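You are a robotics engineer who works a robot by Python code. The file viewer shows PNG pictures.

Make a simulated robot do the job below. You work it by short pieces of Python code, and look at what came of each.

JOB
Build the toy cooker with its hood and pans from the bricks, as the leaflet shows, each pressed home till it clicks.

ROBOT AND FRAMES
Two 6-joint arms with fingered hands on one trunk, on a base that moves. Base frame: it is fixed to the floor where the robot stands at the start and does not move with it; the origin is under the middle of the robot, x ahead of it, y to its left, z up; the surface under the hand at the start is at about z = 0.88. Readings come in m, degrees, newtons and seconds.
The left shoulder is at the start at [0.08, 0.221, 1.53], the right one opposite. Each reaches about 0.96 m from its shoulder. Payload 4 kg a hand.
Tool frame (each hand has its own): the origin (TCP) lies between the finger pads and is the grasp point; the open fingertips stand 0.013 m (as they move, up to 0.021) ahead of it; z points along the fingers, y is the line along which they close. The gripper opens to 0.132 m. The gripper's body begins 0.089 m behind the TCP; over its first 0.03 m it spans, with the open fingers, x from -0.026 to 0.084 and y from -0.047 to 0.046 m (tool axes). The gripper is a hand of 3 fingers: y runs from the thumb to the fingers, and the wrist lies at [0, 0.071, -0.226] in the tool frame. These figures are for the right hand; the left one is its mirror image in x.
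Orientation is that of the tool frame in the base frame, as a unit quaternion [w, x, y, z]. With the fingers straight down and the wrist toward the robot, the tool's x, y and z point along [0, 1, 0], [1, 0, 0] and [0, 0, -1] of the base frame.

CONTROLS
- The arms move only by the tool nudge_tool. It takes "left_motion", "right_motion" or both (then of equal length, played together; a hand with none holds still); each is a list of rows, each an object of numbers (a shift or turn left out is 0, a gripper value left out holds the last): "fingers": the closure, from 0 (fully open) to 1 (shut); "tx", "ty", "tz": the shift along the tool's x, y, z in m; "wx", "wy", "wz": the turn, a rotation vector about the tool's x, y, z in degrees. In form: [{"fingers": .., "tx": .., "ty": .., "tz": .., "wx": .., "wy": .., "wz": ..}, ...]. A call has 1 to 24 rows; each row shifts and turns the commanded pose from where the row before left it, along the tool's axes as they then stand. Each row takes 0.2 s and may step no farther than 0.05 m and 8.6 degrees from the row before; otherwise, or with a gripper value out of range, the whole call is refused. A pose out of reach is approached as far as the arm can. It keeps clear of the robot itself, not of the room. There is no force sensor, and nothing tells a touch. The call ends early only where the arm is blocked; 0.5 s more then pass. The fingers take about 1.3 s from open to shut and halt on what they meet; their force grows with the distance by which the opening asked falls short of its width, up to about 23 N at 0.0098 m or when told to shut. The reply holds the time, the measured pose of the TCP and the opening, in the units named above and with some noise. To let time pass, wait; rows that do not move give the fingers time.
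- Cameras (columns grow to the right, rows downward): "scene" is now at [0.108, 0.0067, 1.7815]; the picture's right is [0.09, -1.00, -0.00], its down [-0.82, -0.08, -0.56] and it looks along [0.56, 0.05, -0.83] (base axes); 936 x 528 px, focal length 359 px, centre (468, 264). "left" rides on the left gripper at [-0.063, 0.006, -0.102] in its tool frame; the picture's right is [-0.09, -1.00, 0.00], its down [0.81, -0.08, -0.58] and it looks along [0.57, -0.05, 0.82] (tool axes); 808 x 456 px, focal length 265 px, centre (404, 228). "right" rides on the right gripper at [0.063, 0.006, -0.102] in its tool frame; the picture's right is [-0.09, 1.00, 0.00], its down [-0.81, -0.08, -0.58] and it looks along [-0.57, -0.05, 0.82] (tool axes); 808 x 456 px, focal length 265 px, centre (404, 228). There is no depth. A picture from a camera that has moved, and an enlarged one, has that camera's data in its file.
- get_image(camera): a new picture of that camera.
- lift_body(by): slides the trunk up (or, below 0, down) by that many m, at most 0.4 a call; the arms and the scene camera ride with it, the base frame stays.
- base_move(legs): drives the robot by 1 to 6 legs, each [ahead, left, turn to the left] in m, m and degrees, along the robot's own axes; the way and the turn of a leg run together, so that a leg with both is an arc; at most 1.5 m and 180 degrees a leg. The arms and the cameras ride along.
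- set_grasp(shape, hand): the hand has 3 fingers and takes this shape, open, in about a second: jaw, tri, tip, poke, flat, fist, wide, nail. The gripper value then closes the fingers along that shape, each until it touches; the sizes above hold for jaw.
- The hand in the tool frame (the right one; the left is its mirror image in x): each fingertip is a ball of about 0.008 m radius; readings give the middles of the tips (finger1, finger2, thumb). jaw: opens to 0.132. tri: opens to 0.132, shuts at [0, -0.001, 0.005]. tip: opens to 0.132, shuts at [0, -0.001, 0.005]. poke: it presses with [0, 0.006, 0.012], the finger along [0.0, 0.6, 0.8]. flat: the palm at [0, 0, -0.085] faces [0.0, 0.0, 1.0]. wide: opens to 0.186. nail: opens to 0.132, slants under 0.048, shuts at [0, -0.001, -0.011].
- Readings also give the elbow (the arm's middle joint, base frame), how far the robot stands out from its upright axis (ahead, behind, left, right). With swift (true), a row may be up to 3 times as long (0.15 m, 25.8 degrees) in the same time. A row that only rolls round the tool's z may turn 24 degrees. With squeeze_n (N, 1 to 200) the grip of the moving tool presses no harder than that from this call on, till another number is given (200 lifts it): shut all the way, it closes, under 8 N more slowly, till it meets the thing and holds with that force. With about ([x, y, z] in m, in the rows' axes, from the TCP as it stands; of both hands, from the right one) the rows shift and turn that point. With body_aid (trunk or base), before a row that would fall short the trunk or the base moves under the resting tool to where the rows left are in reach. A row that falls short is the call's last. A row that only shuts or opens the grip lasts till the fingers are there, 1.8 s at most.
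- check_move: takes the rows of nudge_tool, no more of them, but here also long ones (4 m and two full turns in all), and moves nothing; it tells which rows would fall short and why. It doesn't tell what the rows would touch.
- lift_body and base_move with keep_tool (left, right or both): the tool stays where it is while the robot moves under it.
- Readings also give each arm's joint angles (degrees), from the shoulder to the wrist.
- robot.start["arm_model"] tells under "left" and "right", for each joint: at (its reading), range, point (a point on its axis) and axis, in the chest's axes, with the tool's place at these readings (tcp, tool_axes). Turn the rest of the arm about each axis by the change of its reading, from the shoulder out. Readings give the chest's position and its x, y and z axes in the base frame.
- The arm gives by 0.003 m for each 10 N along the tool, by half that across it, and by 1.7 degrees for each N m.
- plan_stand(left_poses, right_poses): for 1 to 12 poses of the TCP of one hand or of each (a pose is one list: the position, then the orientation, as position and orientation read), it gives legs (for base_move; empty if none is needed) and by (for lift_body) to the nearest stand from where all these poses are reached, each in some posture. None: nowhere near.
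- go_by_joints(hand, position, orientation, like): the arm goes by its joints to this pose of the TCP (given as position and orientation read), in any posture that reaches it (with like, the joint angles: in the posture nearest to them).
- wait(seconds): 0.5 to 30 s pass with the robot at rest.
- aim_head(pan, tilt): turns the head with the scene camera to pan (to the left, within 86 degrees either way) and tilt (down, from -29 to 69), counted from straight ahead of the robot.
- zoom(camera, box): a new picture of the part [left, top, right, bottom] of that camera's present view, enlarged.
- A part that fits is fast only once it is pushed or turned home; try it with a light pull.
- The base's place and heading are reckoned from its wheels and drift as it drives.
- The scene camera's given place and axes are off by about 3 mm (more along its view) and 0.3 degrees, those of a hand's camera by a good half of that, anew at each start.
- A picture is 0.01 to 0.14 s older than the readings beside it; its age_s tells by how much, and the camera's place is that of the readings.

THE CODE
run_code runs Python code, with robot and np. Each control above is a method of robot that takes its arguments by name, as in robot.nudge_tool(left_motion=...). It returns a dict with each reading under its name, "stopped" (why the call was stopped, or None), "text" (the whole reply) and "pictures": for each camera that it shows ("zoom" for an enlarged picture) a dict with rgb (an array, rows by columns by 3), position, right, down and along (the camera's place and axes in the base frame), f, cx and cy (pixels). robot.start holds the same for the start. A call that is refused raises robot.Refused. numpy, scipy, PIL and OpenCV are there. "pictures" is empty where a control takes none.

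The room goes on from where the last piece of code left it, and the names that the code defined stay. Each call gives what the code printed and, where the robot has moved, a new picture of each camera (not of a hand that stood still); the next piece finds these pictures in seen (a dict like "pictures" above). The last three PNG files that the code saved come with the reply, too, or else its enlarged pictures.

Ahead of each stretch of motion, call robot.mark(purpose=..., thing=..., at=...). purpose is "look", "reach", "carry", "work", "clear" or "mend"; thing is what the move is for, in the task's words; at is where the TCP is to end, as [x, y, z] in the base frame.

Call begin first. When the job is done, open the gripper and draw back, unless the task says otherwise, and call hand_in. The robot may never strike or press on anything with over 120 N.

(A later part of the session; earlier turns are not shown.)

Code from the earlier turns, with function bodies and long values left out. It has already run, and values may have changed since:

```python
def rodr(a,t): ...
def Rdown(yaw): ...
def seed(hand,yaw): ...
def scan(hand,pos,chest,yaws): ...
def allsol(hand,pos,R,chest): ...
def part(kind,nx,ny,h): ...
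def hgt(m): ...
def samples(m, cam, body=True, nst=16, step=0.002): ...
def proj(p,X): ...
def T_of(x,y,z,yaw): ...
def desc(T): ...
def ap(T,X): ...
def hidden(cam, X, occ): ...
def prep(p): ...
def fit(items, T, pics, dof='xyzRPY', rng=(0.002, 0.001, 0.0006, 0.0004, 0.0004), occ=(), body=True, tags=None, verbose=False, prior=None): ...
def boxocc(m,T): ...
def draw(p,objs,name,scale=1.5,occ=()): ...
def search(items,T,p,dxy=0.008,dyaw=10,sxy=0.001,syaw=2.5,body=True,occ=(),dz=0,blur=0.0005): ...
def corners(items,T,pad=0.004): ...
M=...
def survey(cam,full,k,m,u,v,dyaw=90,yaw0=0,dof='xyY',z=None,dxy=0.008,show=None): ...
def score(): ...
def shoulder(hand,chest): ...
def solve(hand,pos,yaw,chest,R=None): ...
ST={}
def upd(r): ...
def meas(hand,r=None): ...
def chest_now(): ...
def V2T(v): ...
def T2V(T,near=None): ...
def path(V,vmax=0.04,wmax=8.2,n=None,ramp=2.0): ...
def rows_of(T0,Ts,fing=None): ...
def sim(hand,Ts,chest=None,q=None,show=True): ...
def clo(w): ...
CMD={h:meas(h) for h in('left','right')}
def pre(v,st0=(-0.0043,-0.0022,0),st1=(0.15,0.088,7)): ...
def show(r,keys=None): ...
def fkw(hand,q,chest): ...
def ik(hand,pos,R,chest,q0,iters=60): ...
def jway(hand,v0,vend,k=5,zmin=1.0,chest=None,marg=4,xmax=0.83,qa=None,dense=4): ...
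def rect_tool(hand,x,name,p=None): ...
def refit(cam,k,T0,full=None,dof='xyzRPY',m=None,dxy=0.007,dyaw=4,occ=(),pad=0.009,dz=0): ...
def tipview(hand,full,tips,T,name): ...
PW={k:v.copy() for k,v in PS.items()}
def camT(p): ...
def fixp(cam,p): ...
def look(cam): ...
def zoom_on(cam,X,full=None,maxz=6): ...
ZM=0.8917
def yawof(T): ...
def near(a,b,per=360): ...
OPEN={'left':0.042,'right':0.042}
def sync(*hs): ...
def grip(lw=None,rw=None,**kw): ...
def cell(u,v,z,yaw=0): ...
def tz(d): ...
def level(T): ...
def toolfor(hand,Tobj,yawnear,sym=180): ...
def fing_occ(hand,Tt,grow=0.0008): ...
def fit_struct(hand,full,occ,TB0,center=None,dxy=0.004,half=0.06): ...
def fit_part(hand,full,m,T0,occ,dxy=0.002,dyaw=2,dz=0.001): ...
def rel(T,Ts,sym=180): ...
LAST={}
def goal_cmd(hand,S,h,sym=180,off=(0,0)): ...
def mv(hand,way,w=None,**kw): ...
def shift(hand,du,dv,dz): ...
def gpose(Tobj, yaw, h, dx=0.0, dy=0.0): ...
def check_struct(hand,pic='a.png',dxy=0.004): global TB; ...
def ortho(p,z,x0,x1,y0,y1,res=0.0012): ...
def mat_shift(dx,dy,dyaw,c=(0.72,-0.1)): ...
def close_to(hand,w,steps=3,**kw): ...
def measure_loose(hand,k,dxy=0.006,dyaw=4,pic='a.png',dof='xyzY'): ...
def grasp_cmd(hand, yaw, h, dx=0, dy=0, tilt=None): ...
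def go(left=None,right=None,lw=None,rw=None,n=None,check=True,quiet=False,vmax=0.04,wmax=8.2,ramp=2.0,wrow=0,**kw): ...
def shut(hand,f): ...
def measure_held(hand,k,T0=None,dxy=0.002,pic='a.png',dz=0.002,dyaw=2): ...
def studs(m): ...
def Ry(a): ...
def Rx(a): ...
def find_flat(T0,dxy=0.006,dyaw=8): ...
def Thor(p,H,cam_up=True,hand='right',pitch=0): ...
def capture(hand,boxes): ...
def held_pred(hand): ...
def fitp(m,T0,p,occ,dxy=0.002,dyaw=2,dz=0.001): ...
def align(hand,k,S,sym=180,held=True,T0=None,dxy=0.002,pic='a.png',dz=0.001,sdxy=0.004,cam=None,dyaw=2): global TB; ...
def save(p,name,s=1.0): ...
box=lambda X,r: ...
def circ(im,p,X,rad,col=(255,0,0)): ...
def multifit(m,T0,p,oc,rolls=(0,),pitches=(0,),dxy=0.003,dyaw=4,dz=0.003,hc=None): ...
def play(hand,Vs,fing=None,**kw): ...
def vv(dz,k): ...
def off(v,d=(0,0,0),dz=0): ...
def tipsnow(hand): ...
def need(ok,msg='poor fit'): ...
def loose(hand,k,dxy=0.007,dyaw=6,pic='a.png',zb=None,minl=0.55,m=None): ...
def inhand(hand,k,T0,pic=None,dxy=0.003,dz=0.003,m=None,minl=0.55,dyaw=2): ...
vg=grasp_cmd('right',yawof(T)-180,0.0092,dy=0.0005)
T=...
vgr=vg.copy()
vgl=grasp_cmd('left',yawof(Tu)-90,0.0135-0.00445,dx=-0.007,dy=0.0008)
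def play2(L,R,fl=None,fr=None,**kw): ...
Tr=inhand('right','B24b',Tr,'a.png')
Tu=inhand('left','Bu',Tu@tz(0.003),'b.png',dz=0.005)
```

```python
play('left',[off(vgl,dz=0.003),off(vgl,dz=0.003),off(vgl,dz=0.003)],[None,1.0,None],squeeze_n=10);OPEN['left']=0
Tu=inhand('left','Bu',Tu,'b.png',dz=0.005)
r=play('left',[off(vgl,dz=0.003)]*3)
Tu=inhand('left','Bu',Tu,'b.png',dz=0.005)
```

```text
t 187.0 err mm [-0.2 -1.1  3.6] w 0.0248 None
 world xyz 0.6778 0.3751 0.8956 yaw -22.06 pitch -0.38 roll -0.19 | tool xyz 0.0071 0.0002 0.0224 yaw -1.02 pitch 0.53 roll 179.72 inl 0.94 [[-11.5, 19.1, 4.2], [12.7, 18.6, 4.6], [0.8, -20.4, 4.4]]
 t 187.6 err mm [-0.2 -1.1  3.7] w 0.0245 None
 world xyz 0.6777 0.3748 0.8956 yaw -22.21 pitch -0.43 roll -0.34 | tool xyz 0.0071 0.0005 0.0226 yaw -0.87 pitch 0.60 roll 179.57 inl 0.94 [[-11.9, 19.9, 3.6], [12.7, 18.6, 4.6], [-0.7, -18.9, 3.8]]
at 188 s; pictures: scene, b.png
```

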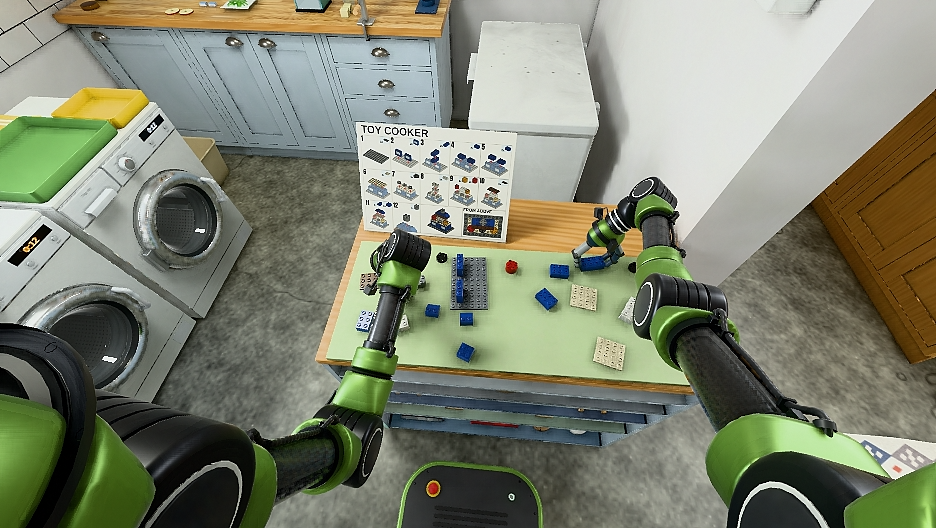

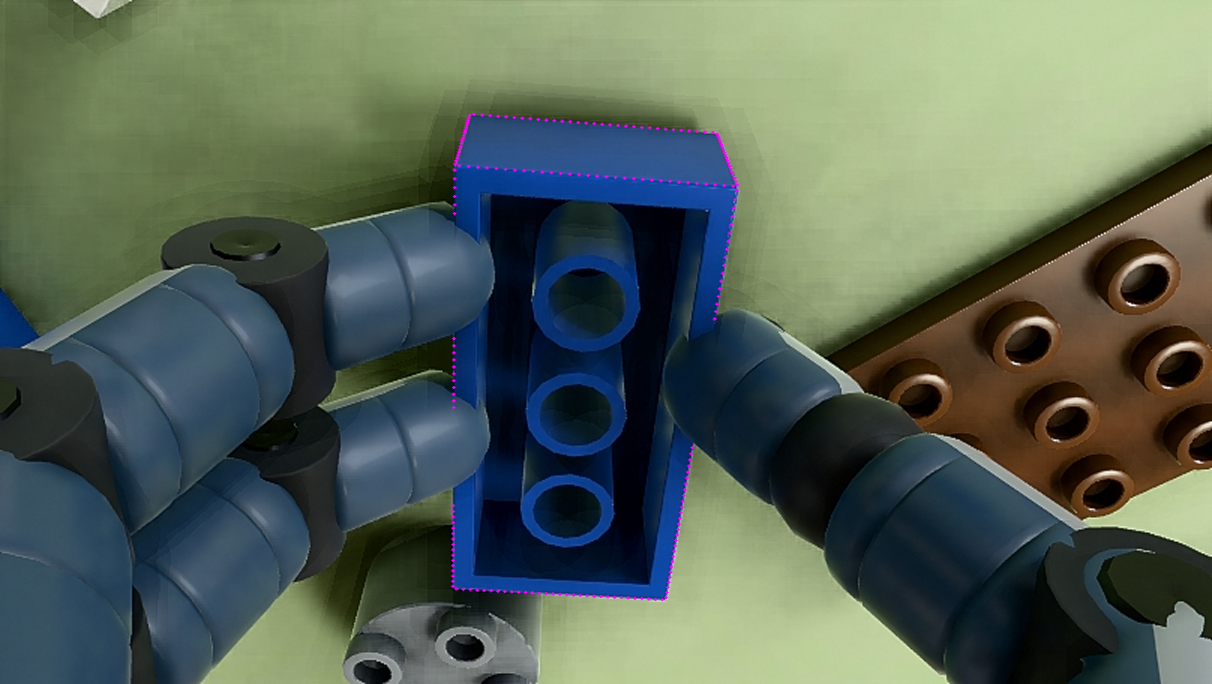

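```python
r=play('left',[off(vgl,dz=d) for d in (0.006,0.010,0.015)])
Tu=inhand('left','Bu',Tu@tz(0.004),'b.png',dz=0.006,dxy=0.004)
```

```text
t 188.8 err mm [-0.1  0.3  2. ] w 0.0194 None
 world xyz 0.6786 0.3751 0.8965 yaw -22.51 pitch -0.56 roll -0.26 | tool xyz 0.0074 -0.0008 0.0314 yaw -0.53 pitch 0.64 roll 179.56 inl 0.93 [[-12.0, 15.8, 4.2], [12.1, 16.1, 3.7], [-0.2, -15.1, 3.7]]
at 189 s; pictures: scene, left, b.png
```

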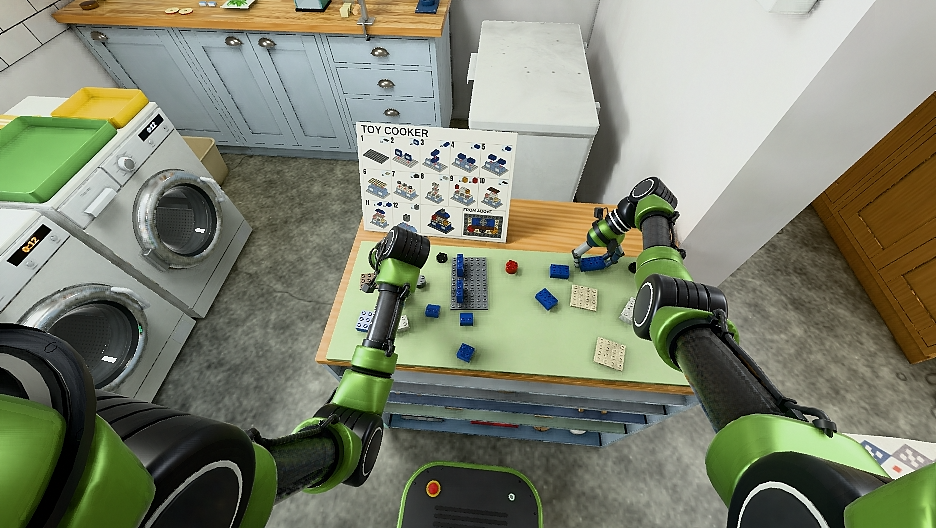

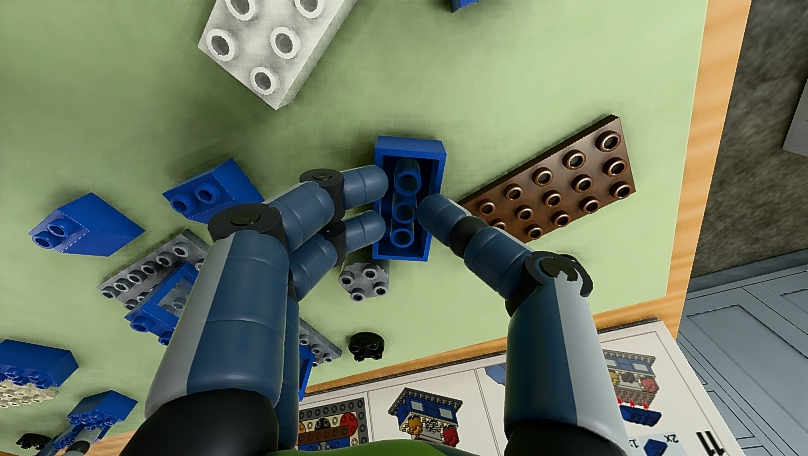

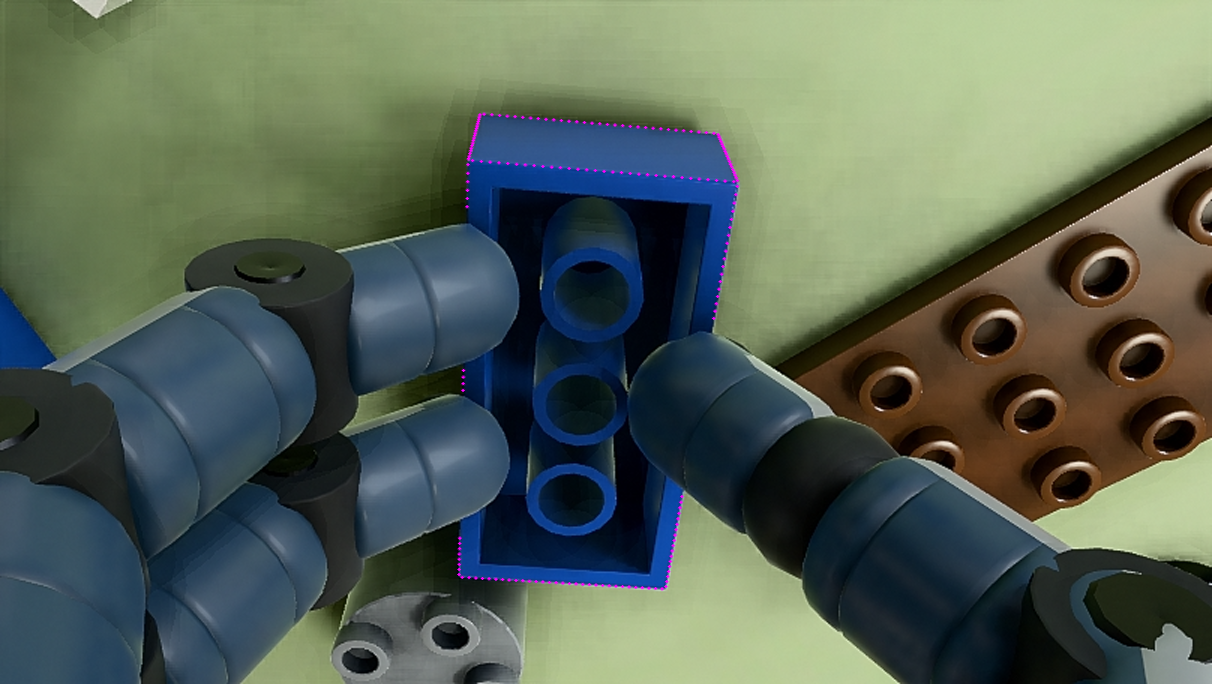

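```python
play('left',[off(vgl,dz=0.017),off(vgl,dz=0.018),off(vgl,dz=0.018)],[clo(0.024),None,clo(0.044)]);OPEN['left']=0.044
PW['Bu']=level(Tu);Tu=loose('left','Bu',zb=ZM+0.004,pic=None,dxy=0.005,dyaw=8)
vgl=grasp_cmd('left',yawof(Tu)-90,0.012,dx=-0.005,dy=0.0003)
robot.mark(purpose='reach',thing='upside-down blue 2x4 brick',at=[float(x) for x in vgl[:3]])
play('left',[off(vgl,dz=d) for d in (0.011,0.004,0)])
Tu=inhand('left','Bu',Tu)
shut('left',10);Tu=inhand('left','Bu',Tu)
for d in (0.002,0.004,0.006):
    play('left',[off(vgl,dz=d)]*2);Tu=inhand('left','Bu',Tu,'b.png',dz=0.004)
```

```text
t 190.0 err mm [ 0.1 -0.2 -0.9] w 0.0424 None
  Bu xyz 0.6789 0.3759 0.8966 yaw -22.34 pitch 0.00 roll 0.00 | tool xyz 0.0070 -0.0019 0.0314 yaw -0.74 pitch 0.13 roll 179.80 inl 0.85
 t 191.1 err mm [-1.3  1.7 -0.7] w 0.0425 None
 world xyz 0.6785 0.3776 0.8956 yaw -22.40 pitch -0.39 roll 0.03 | tool xyz 0.0059 -0.0006 0.0178 yaw -0.26 pitch 0.42 roll -179.79 inl 0.92 [[-12.4, 29.4, 4.8], [12.3, 30.1, 4.4], [0.3, -30.3, 4.0]]
 t 192.3 w 0.0212 tips [[-0.0124, 0.0213, 0.0058], [0.0116, 0.0198, 0.0059], [-0.0001, -0.0209, 0.0053]] gap 0.0244 None
 world xyz 0.6783 0.3766 0.8965 yaw -21.00 pitch -0.55 roll -0.12 | tool xyz 0.0061 0.0002 0.0213 yaw -1.51 pitch 0.43 roll -179.83 inl 0.95 [[-12.4, 21.3, 5.8], [11.6, 19.8, 5.9], [-0.1, -20.9, 5.3]]
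 t 192.9 err mm [-0.8 -1.9  2.9] w 0.0212 None
 world xyz 0.6778 0.3746 0.8954 yaw -21.59 pitch -0.57 roll 0.04 | tool xyz 0.0062 0.0014 0.0235 yaw -0.98 pitch 0.50 roll -179.58 inl 0.97 [[-11.7, 21.1, 5.0], [11.6, 20.6, 4.6], [1.0, -17.3, 4.0]]
 t 193.9 err mm [1.2 0.  6.7] w 0.0141 None
 world xyz 0.6791 0.3768 0.8952 yaw -22.28 pitch -0.69 roll -0.33 | tool xyz 0.0055 0.0001 0.0283 yaw -0.45 pitch 0.47 roll 179.79 inl 0.59 [[-11.9, 12.5, 3.0], [12.4, 12.0, 3.4], [-0.5, -5.0, 0.6]]
 t 195.0 err mm [0.3 0.1 2.7] w 0.0076 None
 world xyz 0.6808 0.3799 0.8953 yaw -23.02 pitch -0.59 roll 0.16 | tool xyz 0.0067 -0.0030 0.0269 yaw 0.44 pitch 0.56 roll -179.62 inl 0.46 [[-13.0, 8.3, 2.0], [12.3, 7.5, 2.8], [0.4, -1.6, 0.2]]
Traceback (most recent call last):
  File "code122", line 10, in <module>
    play('left',[off(vgl,dz=d)]*2);Tu=inhand('left','Bu',Tu,'b.png',dz=0.004)
                                      ~~~~~~^^^^^^^^^^^^^^^^^^^^^^^^^^^^^^^^^
  File "code112", line 9, in inhand
    need(ip['inl']>minl);HELD[hand]=H
    ~~~~^^^^^^^^^^^^^^^^
  File "code110", line 3, in need
    if not ok: raise RuntimeError(msg)
               ^^^^^^^^^^^^^^^^^^^^^^^
RuntimeError: poor fit
at 195 s; pictures: scene, left, b.png
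```

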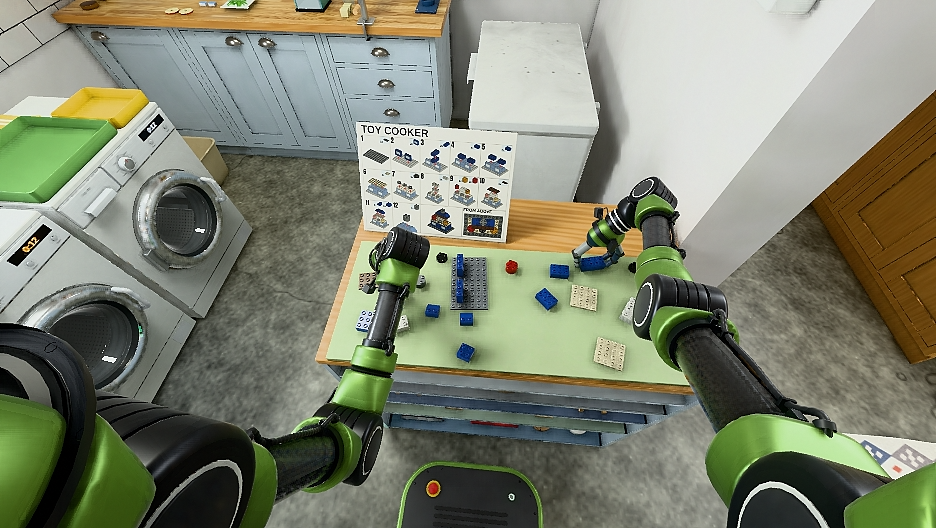

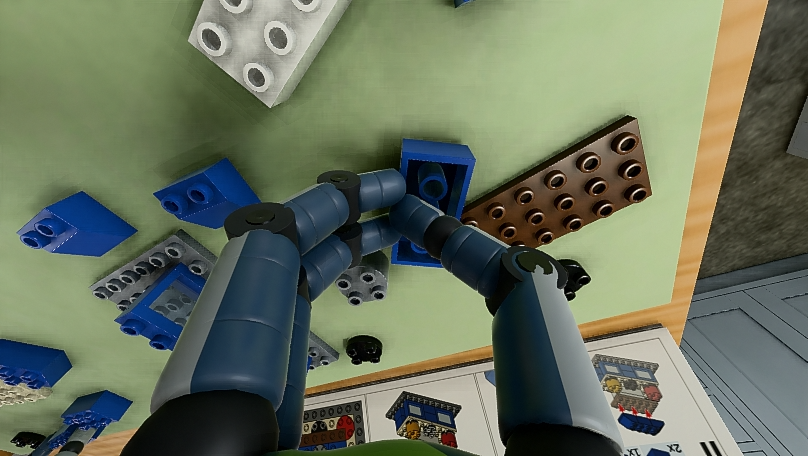

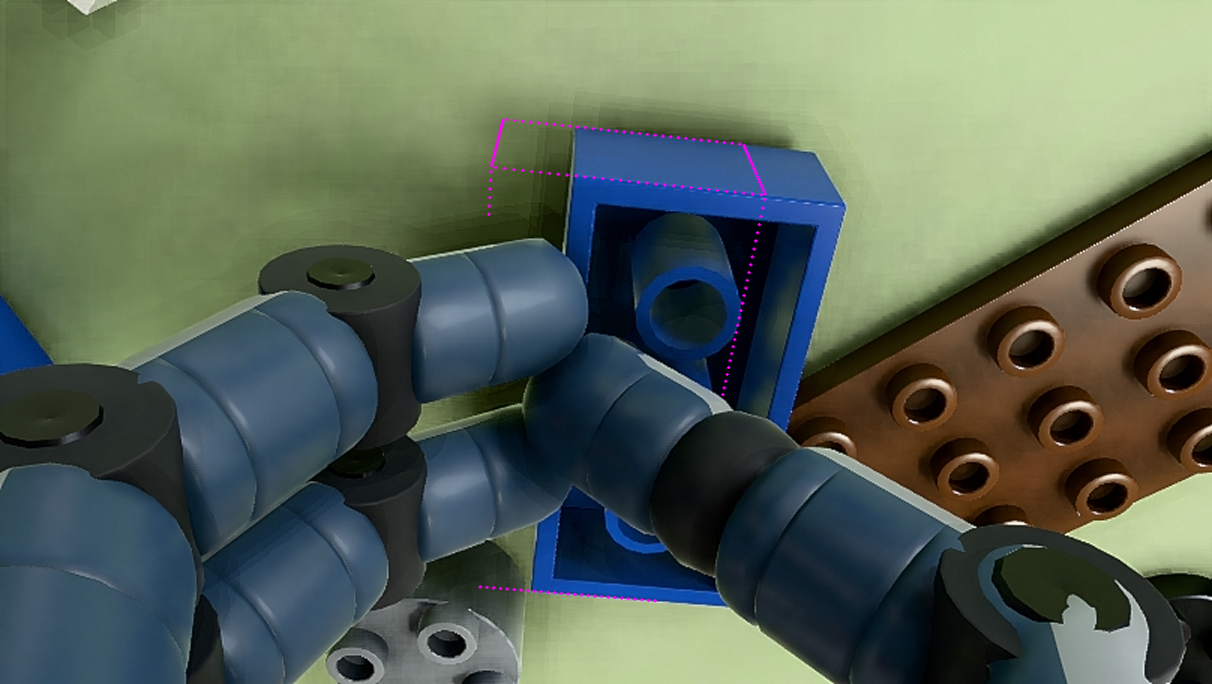

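```python
robot.mark(purpose='mend',thing='upside-down blue 2x4 brick',at=[float(x) for x in off(vgl,dz=0.04)[:3]])
play('left',[off(vgl,dz=0.009),off(vgl,dz=0.016),off(vgl,dz=0.03),off(vgl,dz=0.04)],[clo(0.008),None,None,None]);OPEN['left']=0.008
r=upd(robot.set_grasp(shape='nail',hand='left'));print(r['clock'],r['left_grip_width'],r['left_fingertips']);OPEN['left']=0.132
r=grip(lw=0.044)
PW['Bu']=level(Tu)@T_of(0,0.008,0,0);
try: Tu=loose('left','Bu',zb=ZM+0.004,pic='b.png',dxy=0.009,dyaw=8)
except Exception as e: print(e)
rect_tool('left',-0.012,'a.png');rect_tool('left',0.0,'c.png')
```

```text
t 196.3 err mm [-0.4 -1.5 -1.8] w 0.0079 None
197.3 0.1314 [[-0.012, 0.072, 0.0058], [0.0125, 0.0716, 0.006], [0.0002, -0.0747, 0.0051]]
 t 199.7 left w 0.0432 tips [[-0.0113, 0.0297, -0.0105], [0.0125, 0.0301, -0.011], [-0.0001, -0.0312, -0.0115]] pos [0.6729, 0.3778, 0.9521] None
  Bu xyz 0.6758 0.3794 0.8901 yaw -21.79 pitch 0.00 roll 0.00 | tool xyz 0.0023 -0.0016 0.0622 yaw -0.78 pitch -0.04 roll -179.86 inl 0.25
poor fit
at 200 s; pictures: scene, left, b.png, a.png, c.png
```

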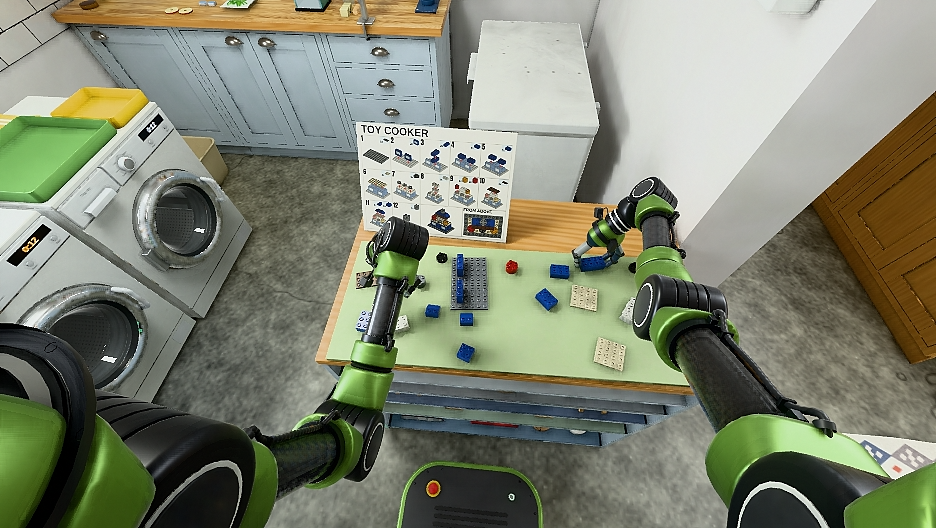

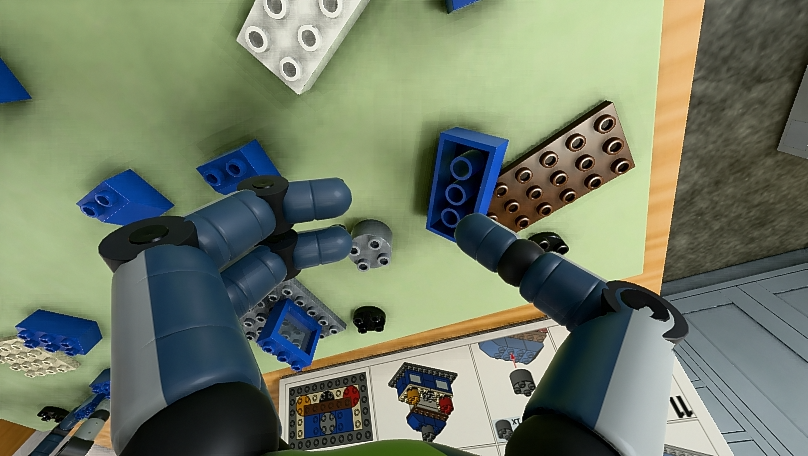

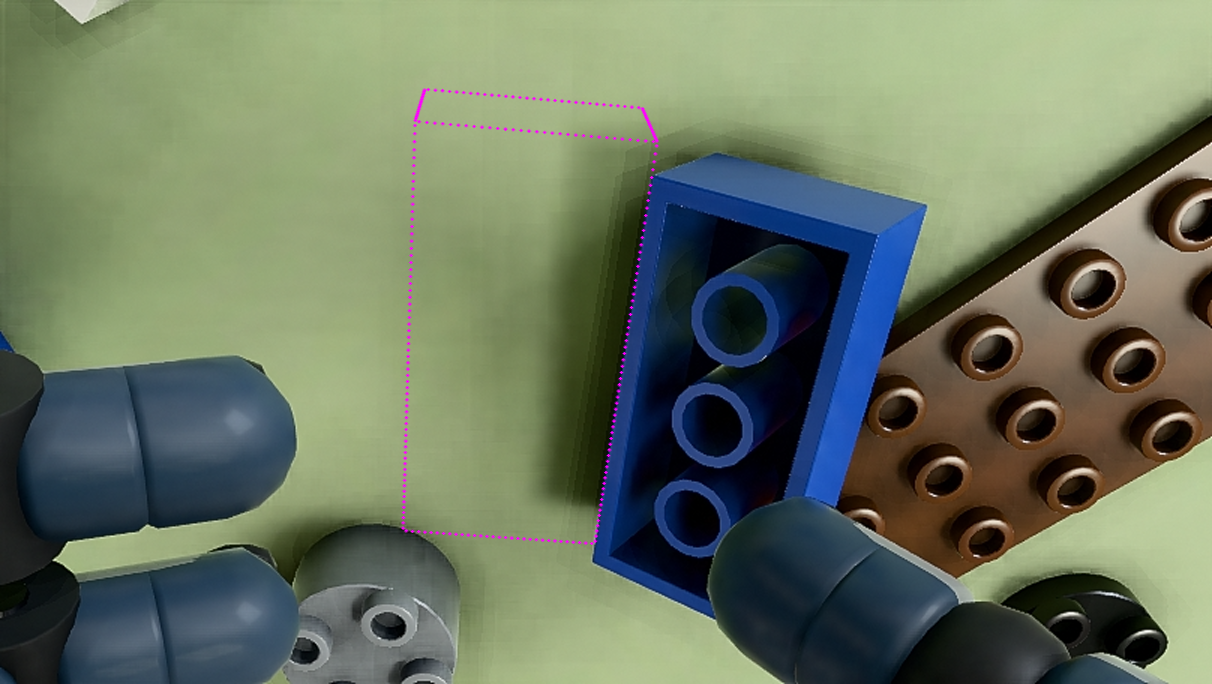

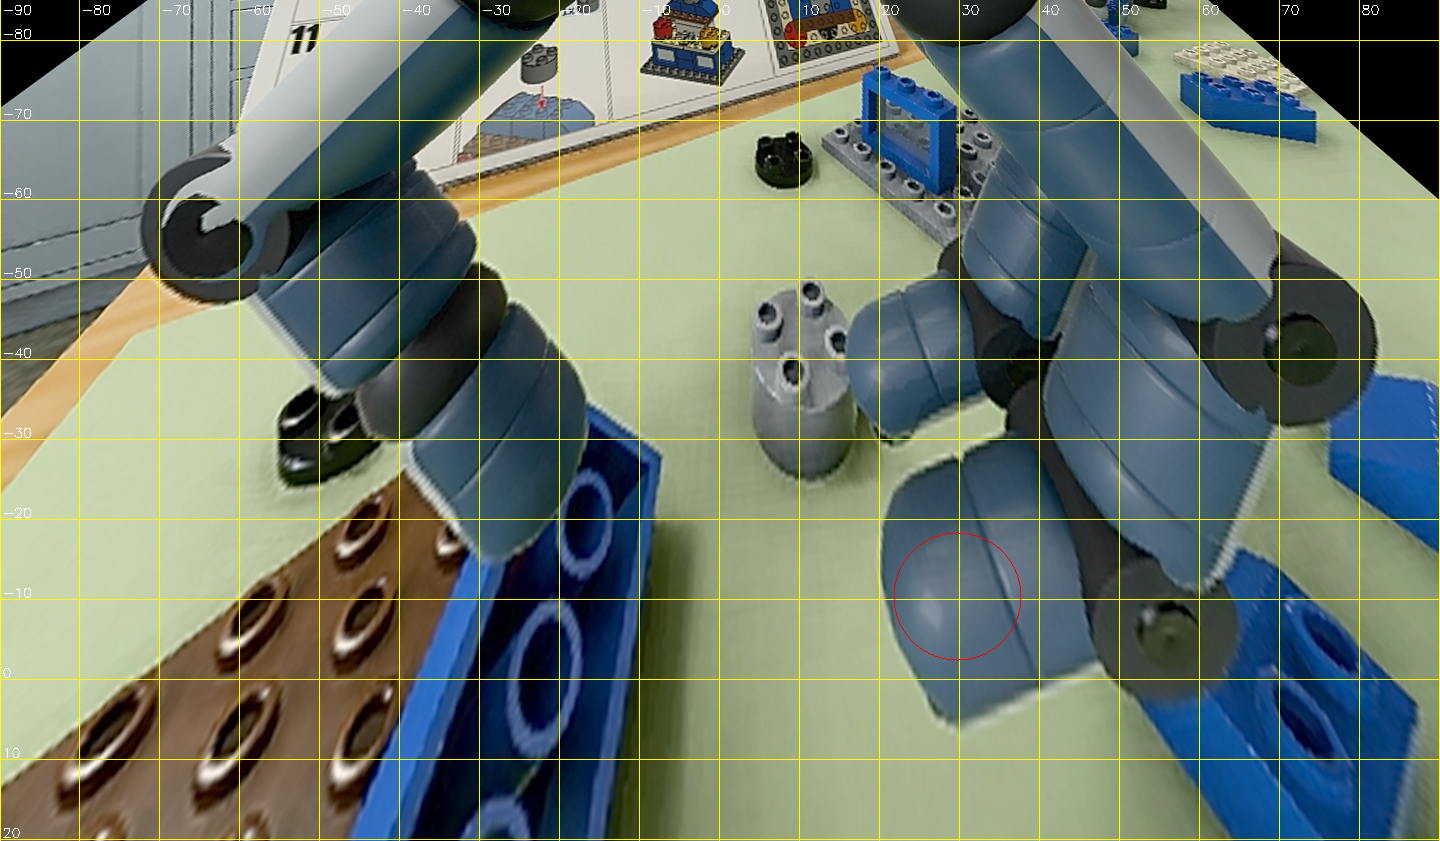

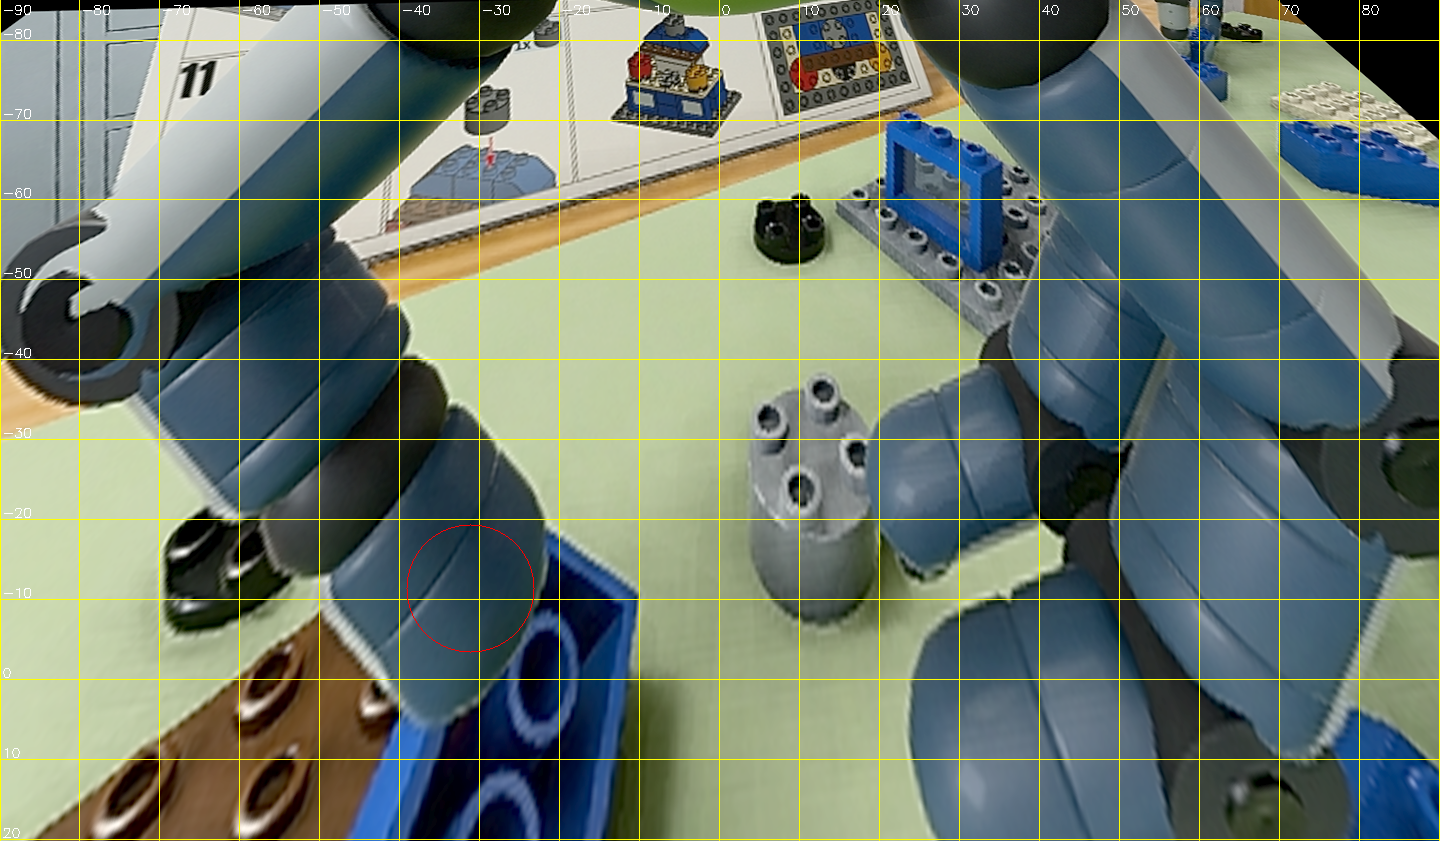

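```python
Tr=inhand('right','B24b',Tr,None);print(((meas('right')-CMD['right'])[:3,3]*1000).round(1))
robot.mark(purpose='carry',thing='blue 2x4 brick',at=[float(x) for x in off(vgr,dz=0.007)[:3]])
play('right',[off(vgr,dz=d) for d in (0.005,0.006,0.007)])
Tr=inhand('right','B24b',Tr,'a.png')
```

```text
world xyz 0.8709 -0.1050 0.8911 yaw 110.04 pitch 0.12 roll 0.66 | tool xyz -0.0012 -0.0000 0.0198 yaw -90.17 pitch -0.21 roll -179.43 inl 0.90 [[12.3, 38.0, 5.3], [-11.9, 37.8, 5.3], [0.7, -38.7, 3.7]]
[-0.5 -1.1  2.4]
 t 200.6 err mm [-0.8 -0.3  0.4] w 0.0605 None
 world xyz 0.8694 -0.1046 0.8907 yaw 110.04 pitch -0.11 roll 0.57 | tool xyz -0.0011 0.0000 0.0225 yaw -90.16 pitch -0.15 roll -179.40 inl 0.92 [[12.3, 38.0, 5.3], [-11.9, 37.8, 5.3], [0.7, -38.7, 3.7]]
at 201 s; pictures: scene, a.png
```

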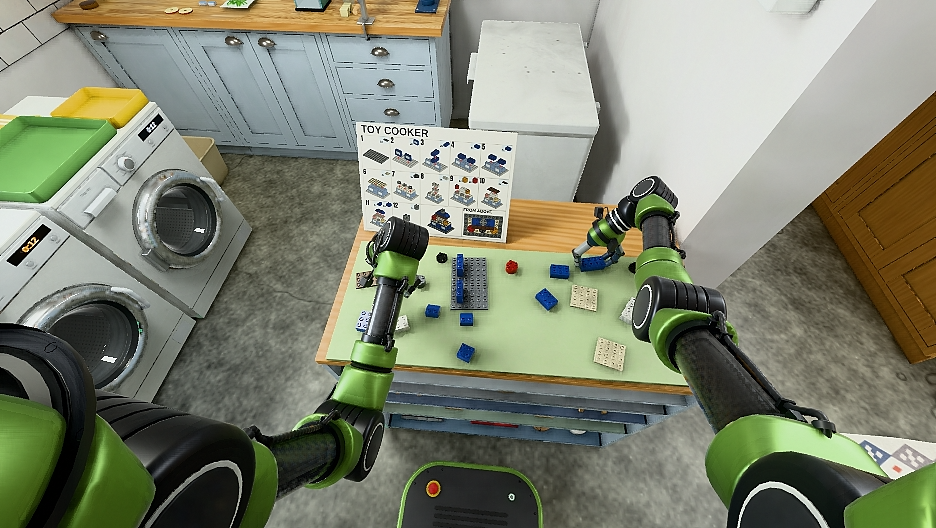

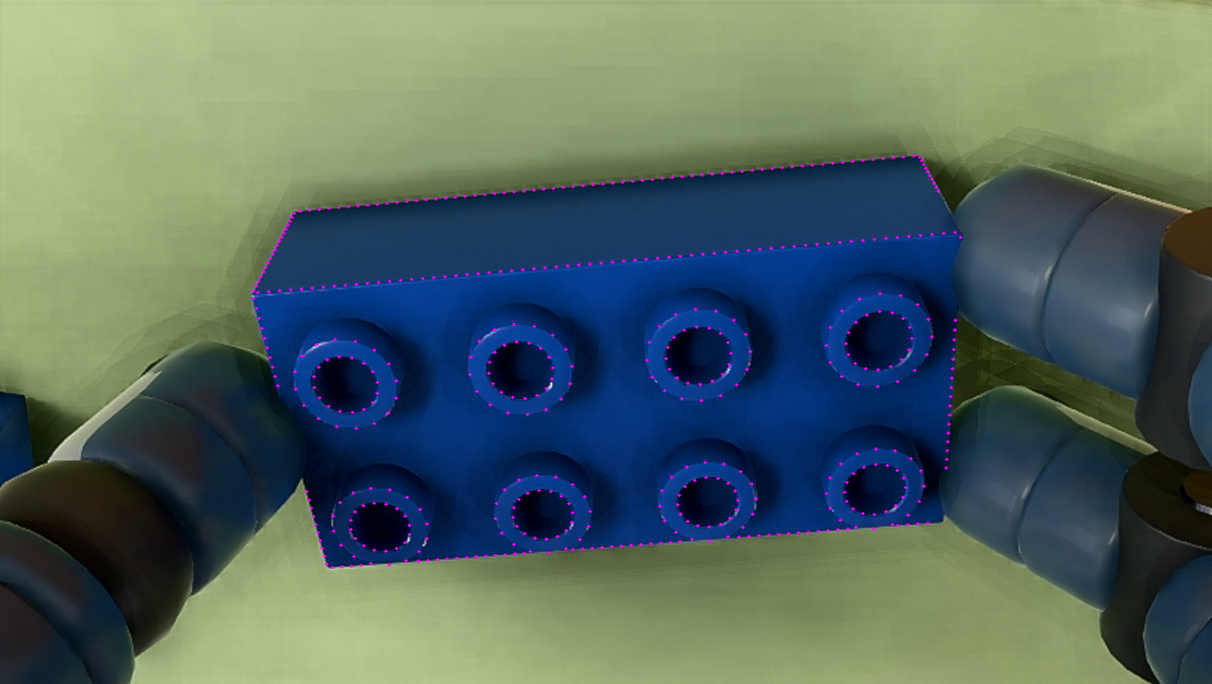

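```python
v0=T2V(CMD['right'],-70);xv=CMD['right'][:3,0];yv=CMD['right'][:3,1]
robot.mark(purpose='mend',thing='blue 2x4 brick',at=[float(x) for x in off(v0,0.005*yv-0.004*xv)[:3]])
play('right',[off(v0,k*(0.005*yv-0.004*xv)) for k in (0.33,0.67,1)])
Tr=inhand('right','B24b',Tr,'a.png',dxy=0.006)
```

```text
t 201.6 err mm [ 1.2 -0.3  2.4] w 0.0604 None
 world xyz 0.8697 -0.1091 0.8908 yaw 110.21 pitch 0.13 roll 0.56 | tool xyz 0.0012 -0.0006 0.0228 yaw -90.26 pitch -0.40 roll -179.43 inl 0.89 [[12.3, 38.0, 5.3], [-11.9, 37.8, 5.3], [-0.1, -40.4, 4.5]]
at 202 s; pictures: scene, right, a.png
```

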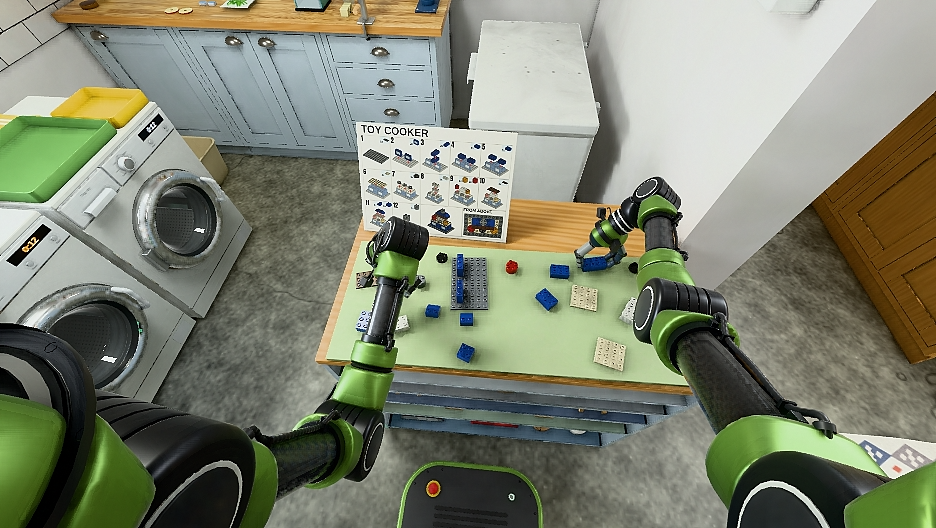

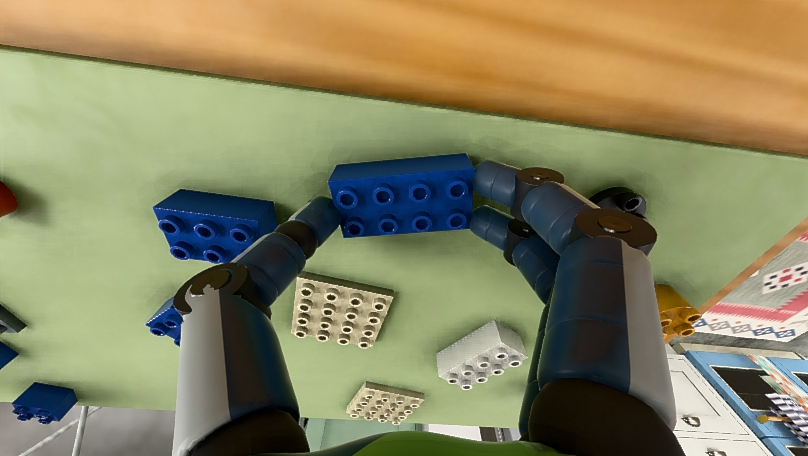

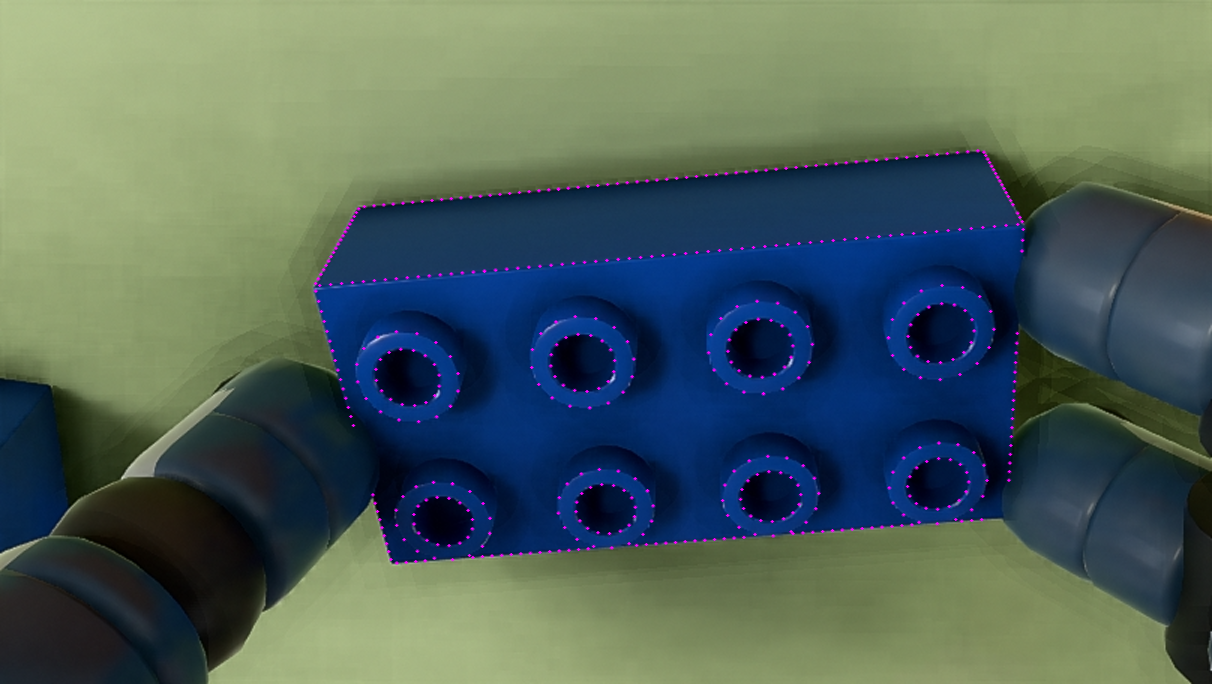

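```python
v0=T2V(CMD['right'],-70);PW['B24b']=level(Tr);yw=yawof(Tr)-270
vh=gpose(PW['B24b'],yw,0.04,dx=0.008);print(vh,solve('right',gpose(PW['B24b'],yw,0.016,dx=0.008)[:3],yw,chest_now()))
robot.mark(purpose='mend',thing='blue 2x4 brick',at=[float(x) for x in vh[:3]])
play('right',[v0,off(v0,dz=0.004),off(v0,dz=0.018)],[clo(0.072),None,None]);OPEN['right']=0.072
w1=off(v0,dz=0.026);w1[3]-=8
mv('right',[w1,vh],w=0.046,wrow=4)
T=loose('right','B24b')
```

```text
[   0.87245444   -0.11661225    0.9367     -159.78982357    0.            0.        ] (array([  8.87612214,  25.60356772,  70.89026427,  16.38432922, -59.94929272, 154.09607881]), np.float64(17.903921192127598))
 t 203.4 err mm [ 0.2 -0.3  0.2] w 0.0707 None
 t 206.8 right 12 rows; meas [   0.8715   -0.1164    0.9374 -160.0497   -0.0658   -0.0938] err mm [-1.   0.2  0.7] w 0.0461 chest z 1.4567
  B24b xyz 0.8719 -0.1088 0.8912 yaw 110.11 pitch 0.00 roll 0.00 | tool xyz -0.0065 -0.0017 0.0460 yaw 179.82 pitch 0.17 roll -179.80 inl 0.81
at 207 s; pictures: scene, right, a.png
```

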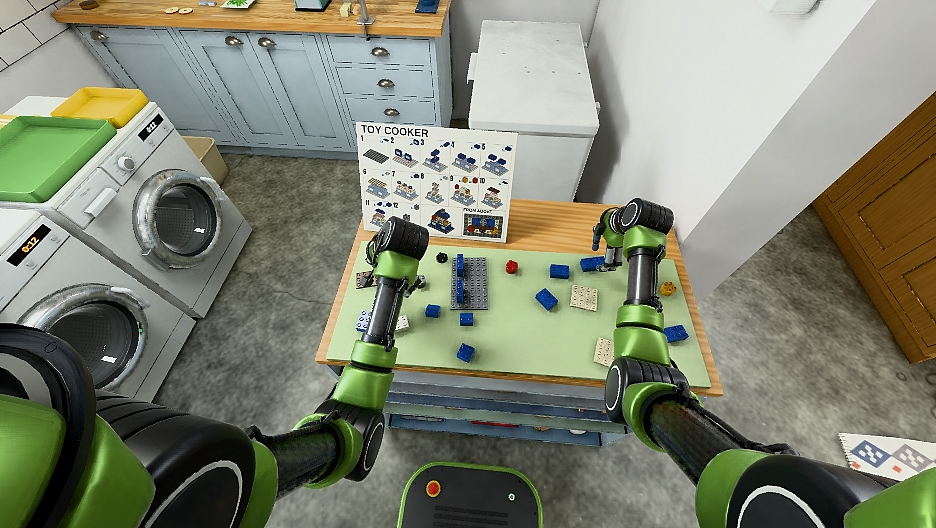

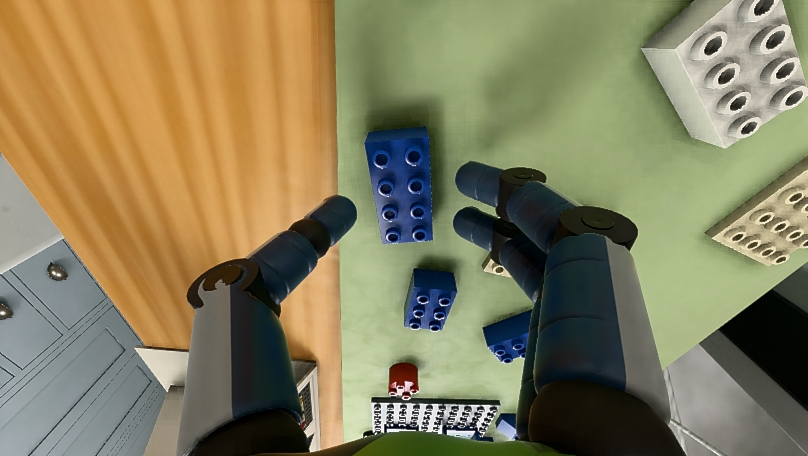

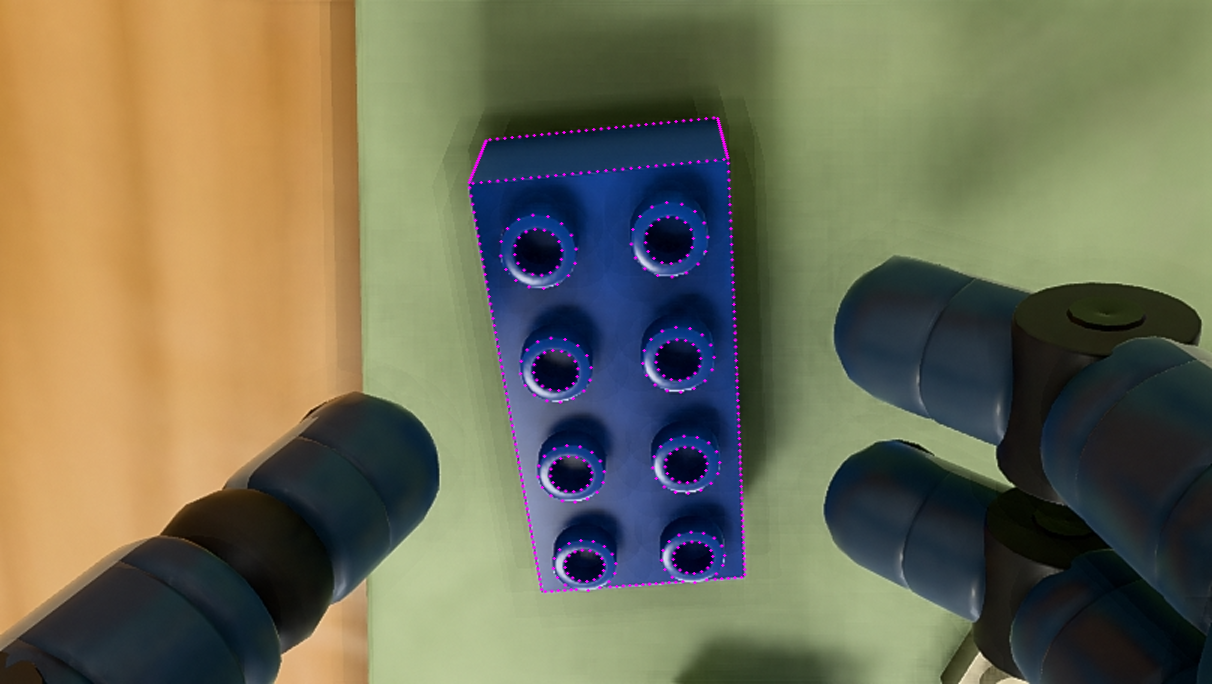

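```python
vg=grasp_cmd('right',yawof(T)-270,0.0160,dx=0.008)
robot.mark(purpose='reach',thing='blue 2x4 brick',at=[float(x) for x in vg[:3]])
play('right',[off(vg,dz=d) for d in (0.018,0.011,0.004,0)])
T=inhand('right','B24b',T)
r=shut('right',6);T=inhand('right','B24b',T,'a.png');print(r['right_grip_width'])
save(zoom_on('left',corners(M['B24'],T,0.02)),'c.png',1.5)
```

```text
t 208.0 err mm [1.2 0.4 0.4] w 0.0461 None
 world xyz 0.8709 -0.1096 0.8913 yaw 110.05 pitch -0.21 roll 0.00 | tool xyz -0.0096 0.0003 0.0211 yaw -179.74 pitch 0.32 roll 179.92 inl 0.82 [[12.1, 31.0, 5.3], [-11.8, 30.2, 5.0], [-0.2, -32.2, 4.5]]
 t 209.5 w 0.0214 tips [[0.0125, 0.0195, 0.0057], [-0.0125, 0.0191, 0.0061], [0.0003, -0.0217, 0.0037]] gap 0.0240 None
 world xyz 0.8722 -0.1087 0.8919 yaw 110.89 pitch -0.19 roll -0.11 | tool xyz -0.0094 -0.0005 0.0250 yaw 179.29 pitch 0.38 roll -179.98 inl 0.83 [[12.5, 19.5, 5.7], [-12.5, 19.1, 6.1], [0.3, -21.7, 3.7]]
0.0214
at 209 s; pictures: scene, right, a.png, c.png
```

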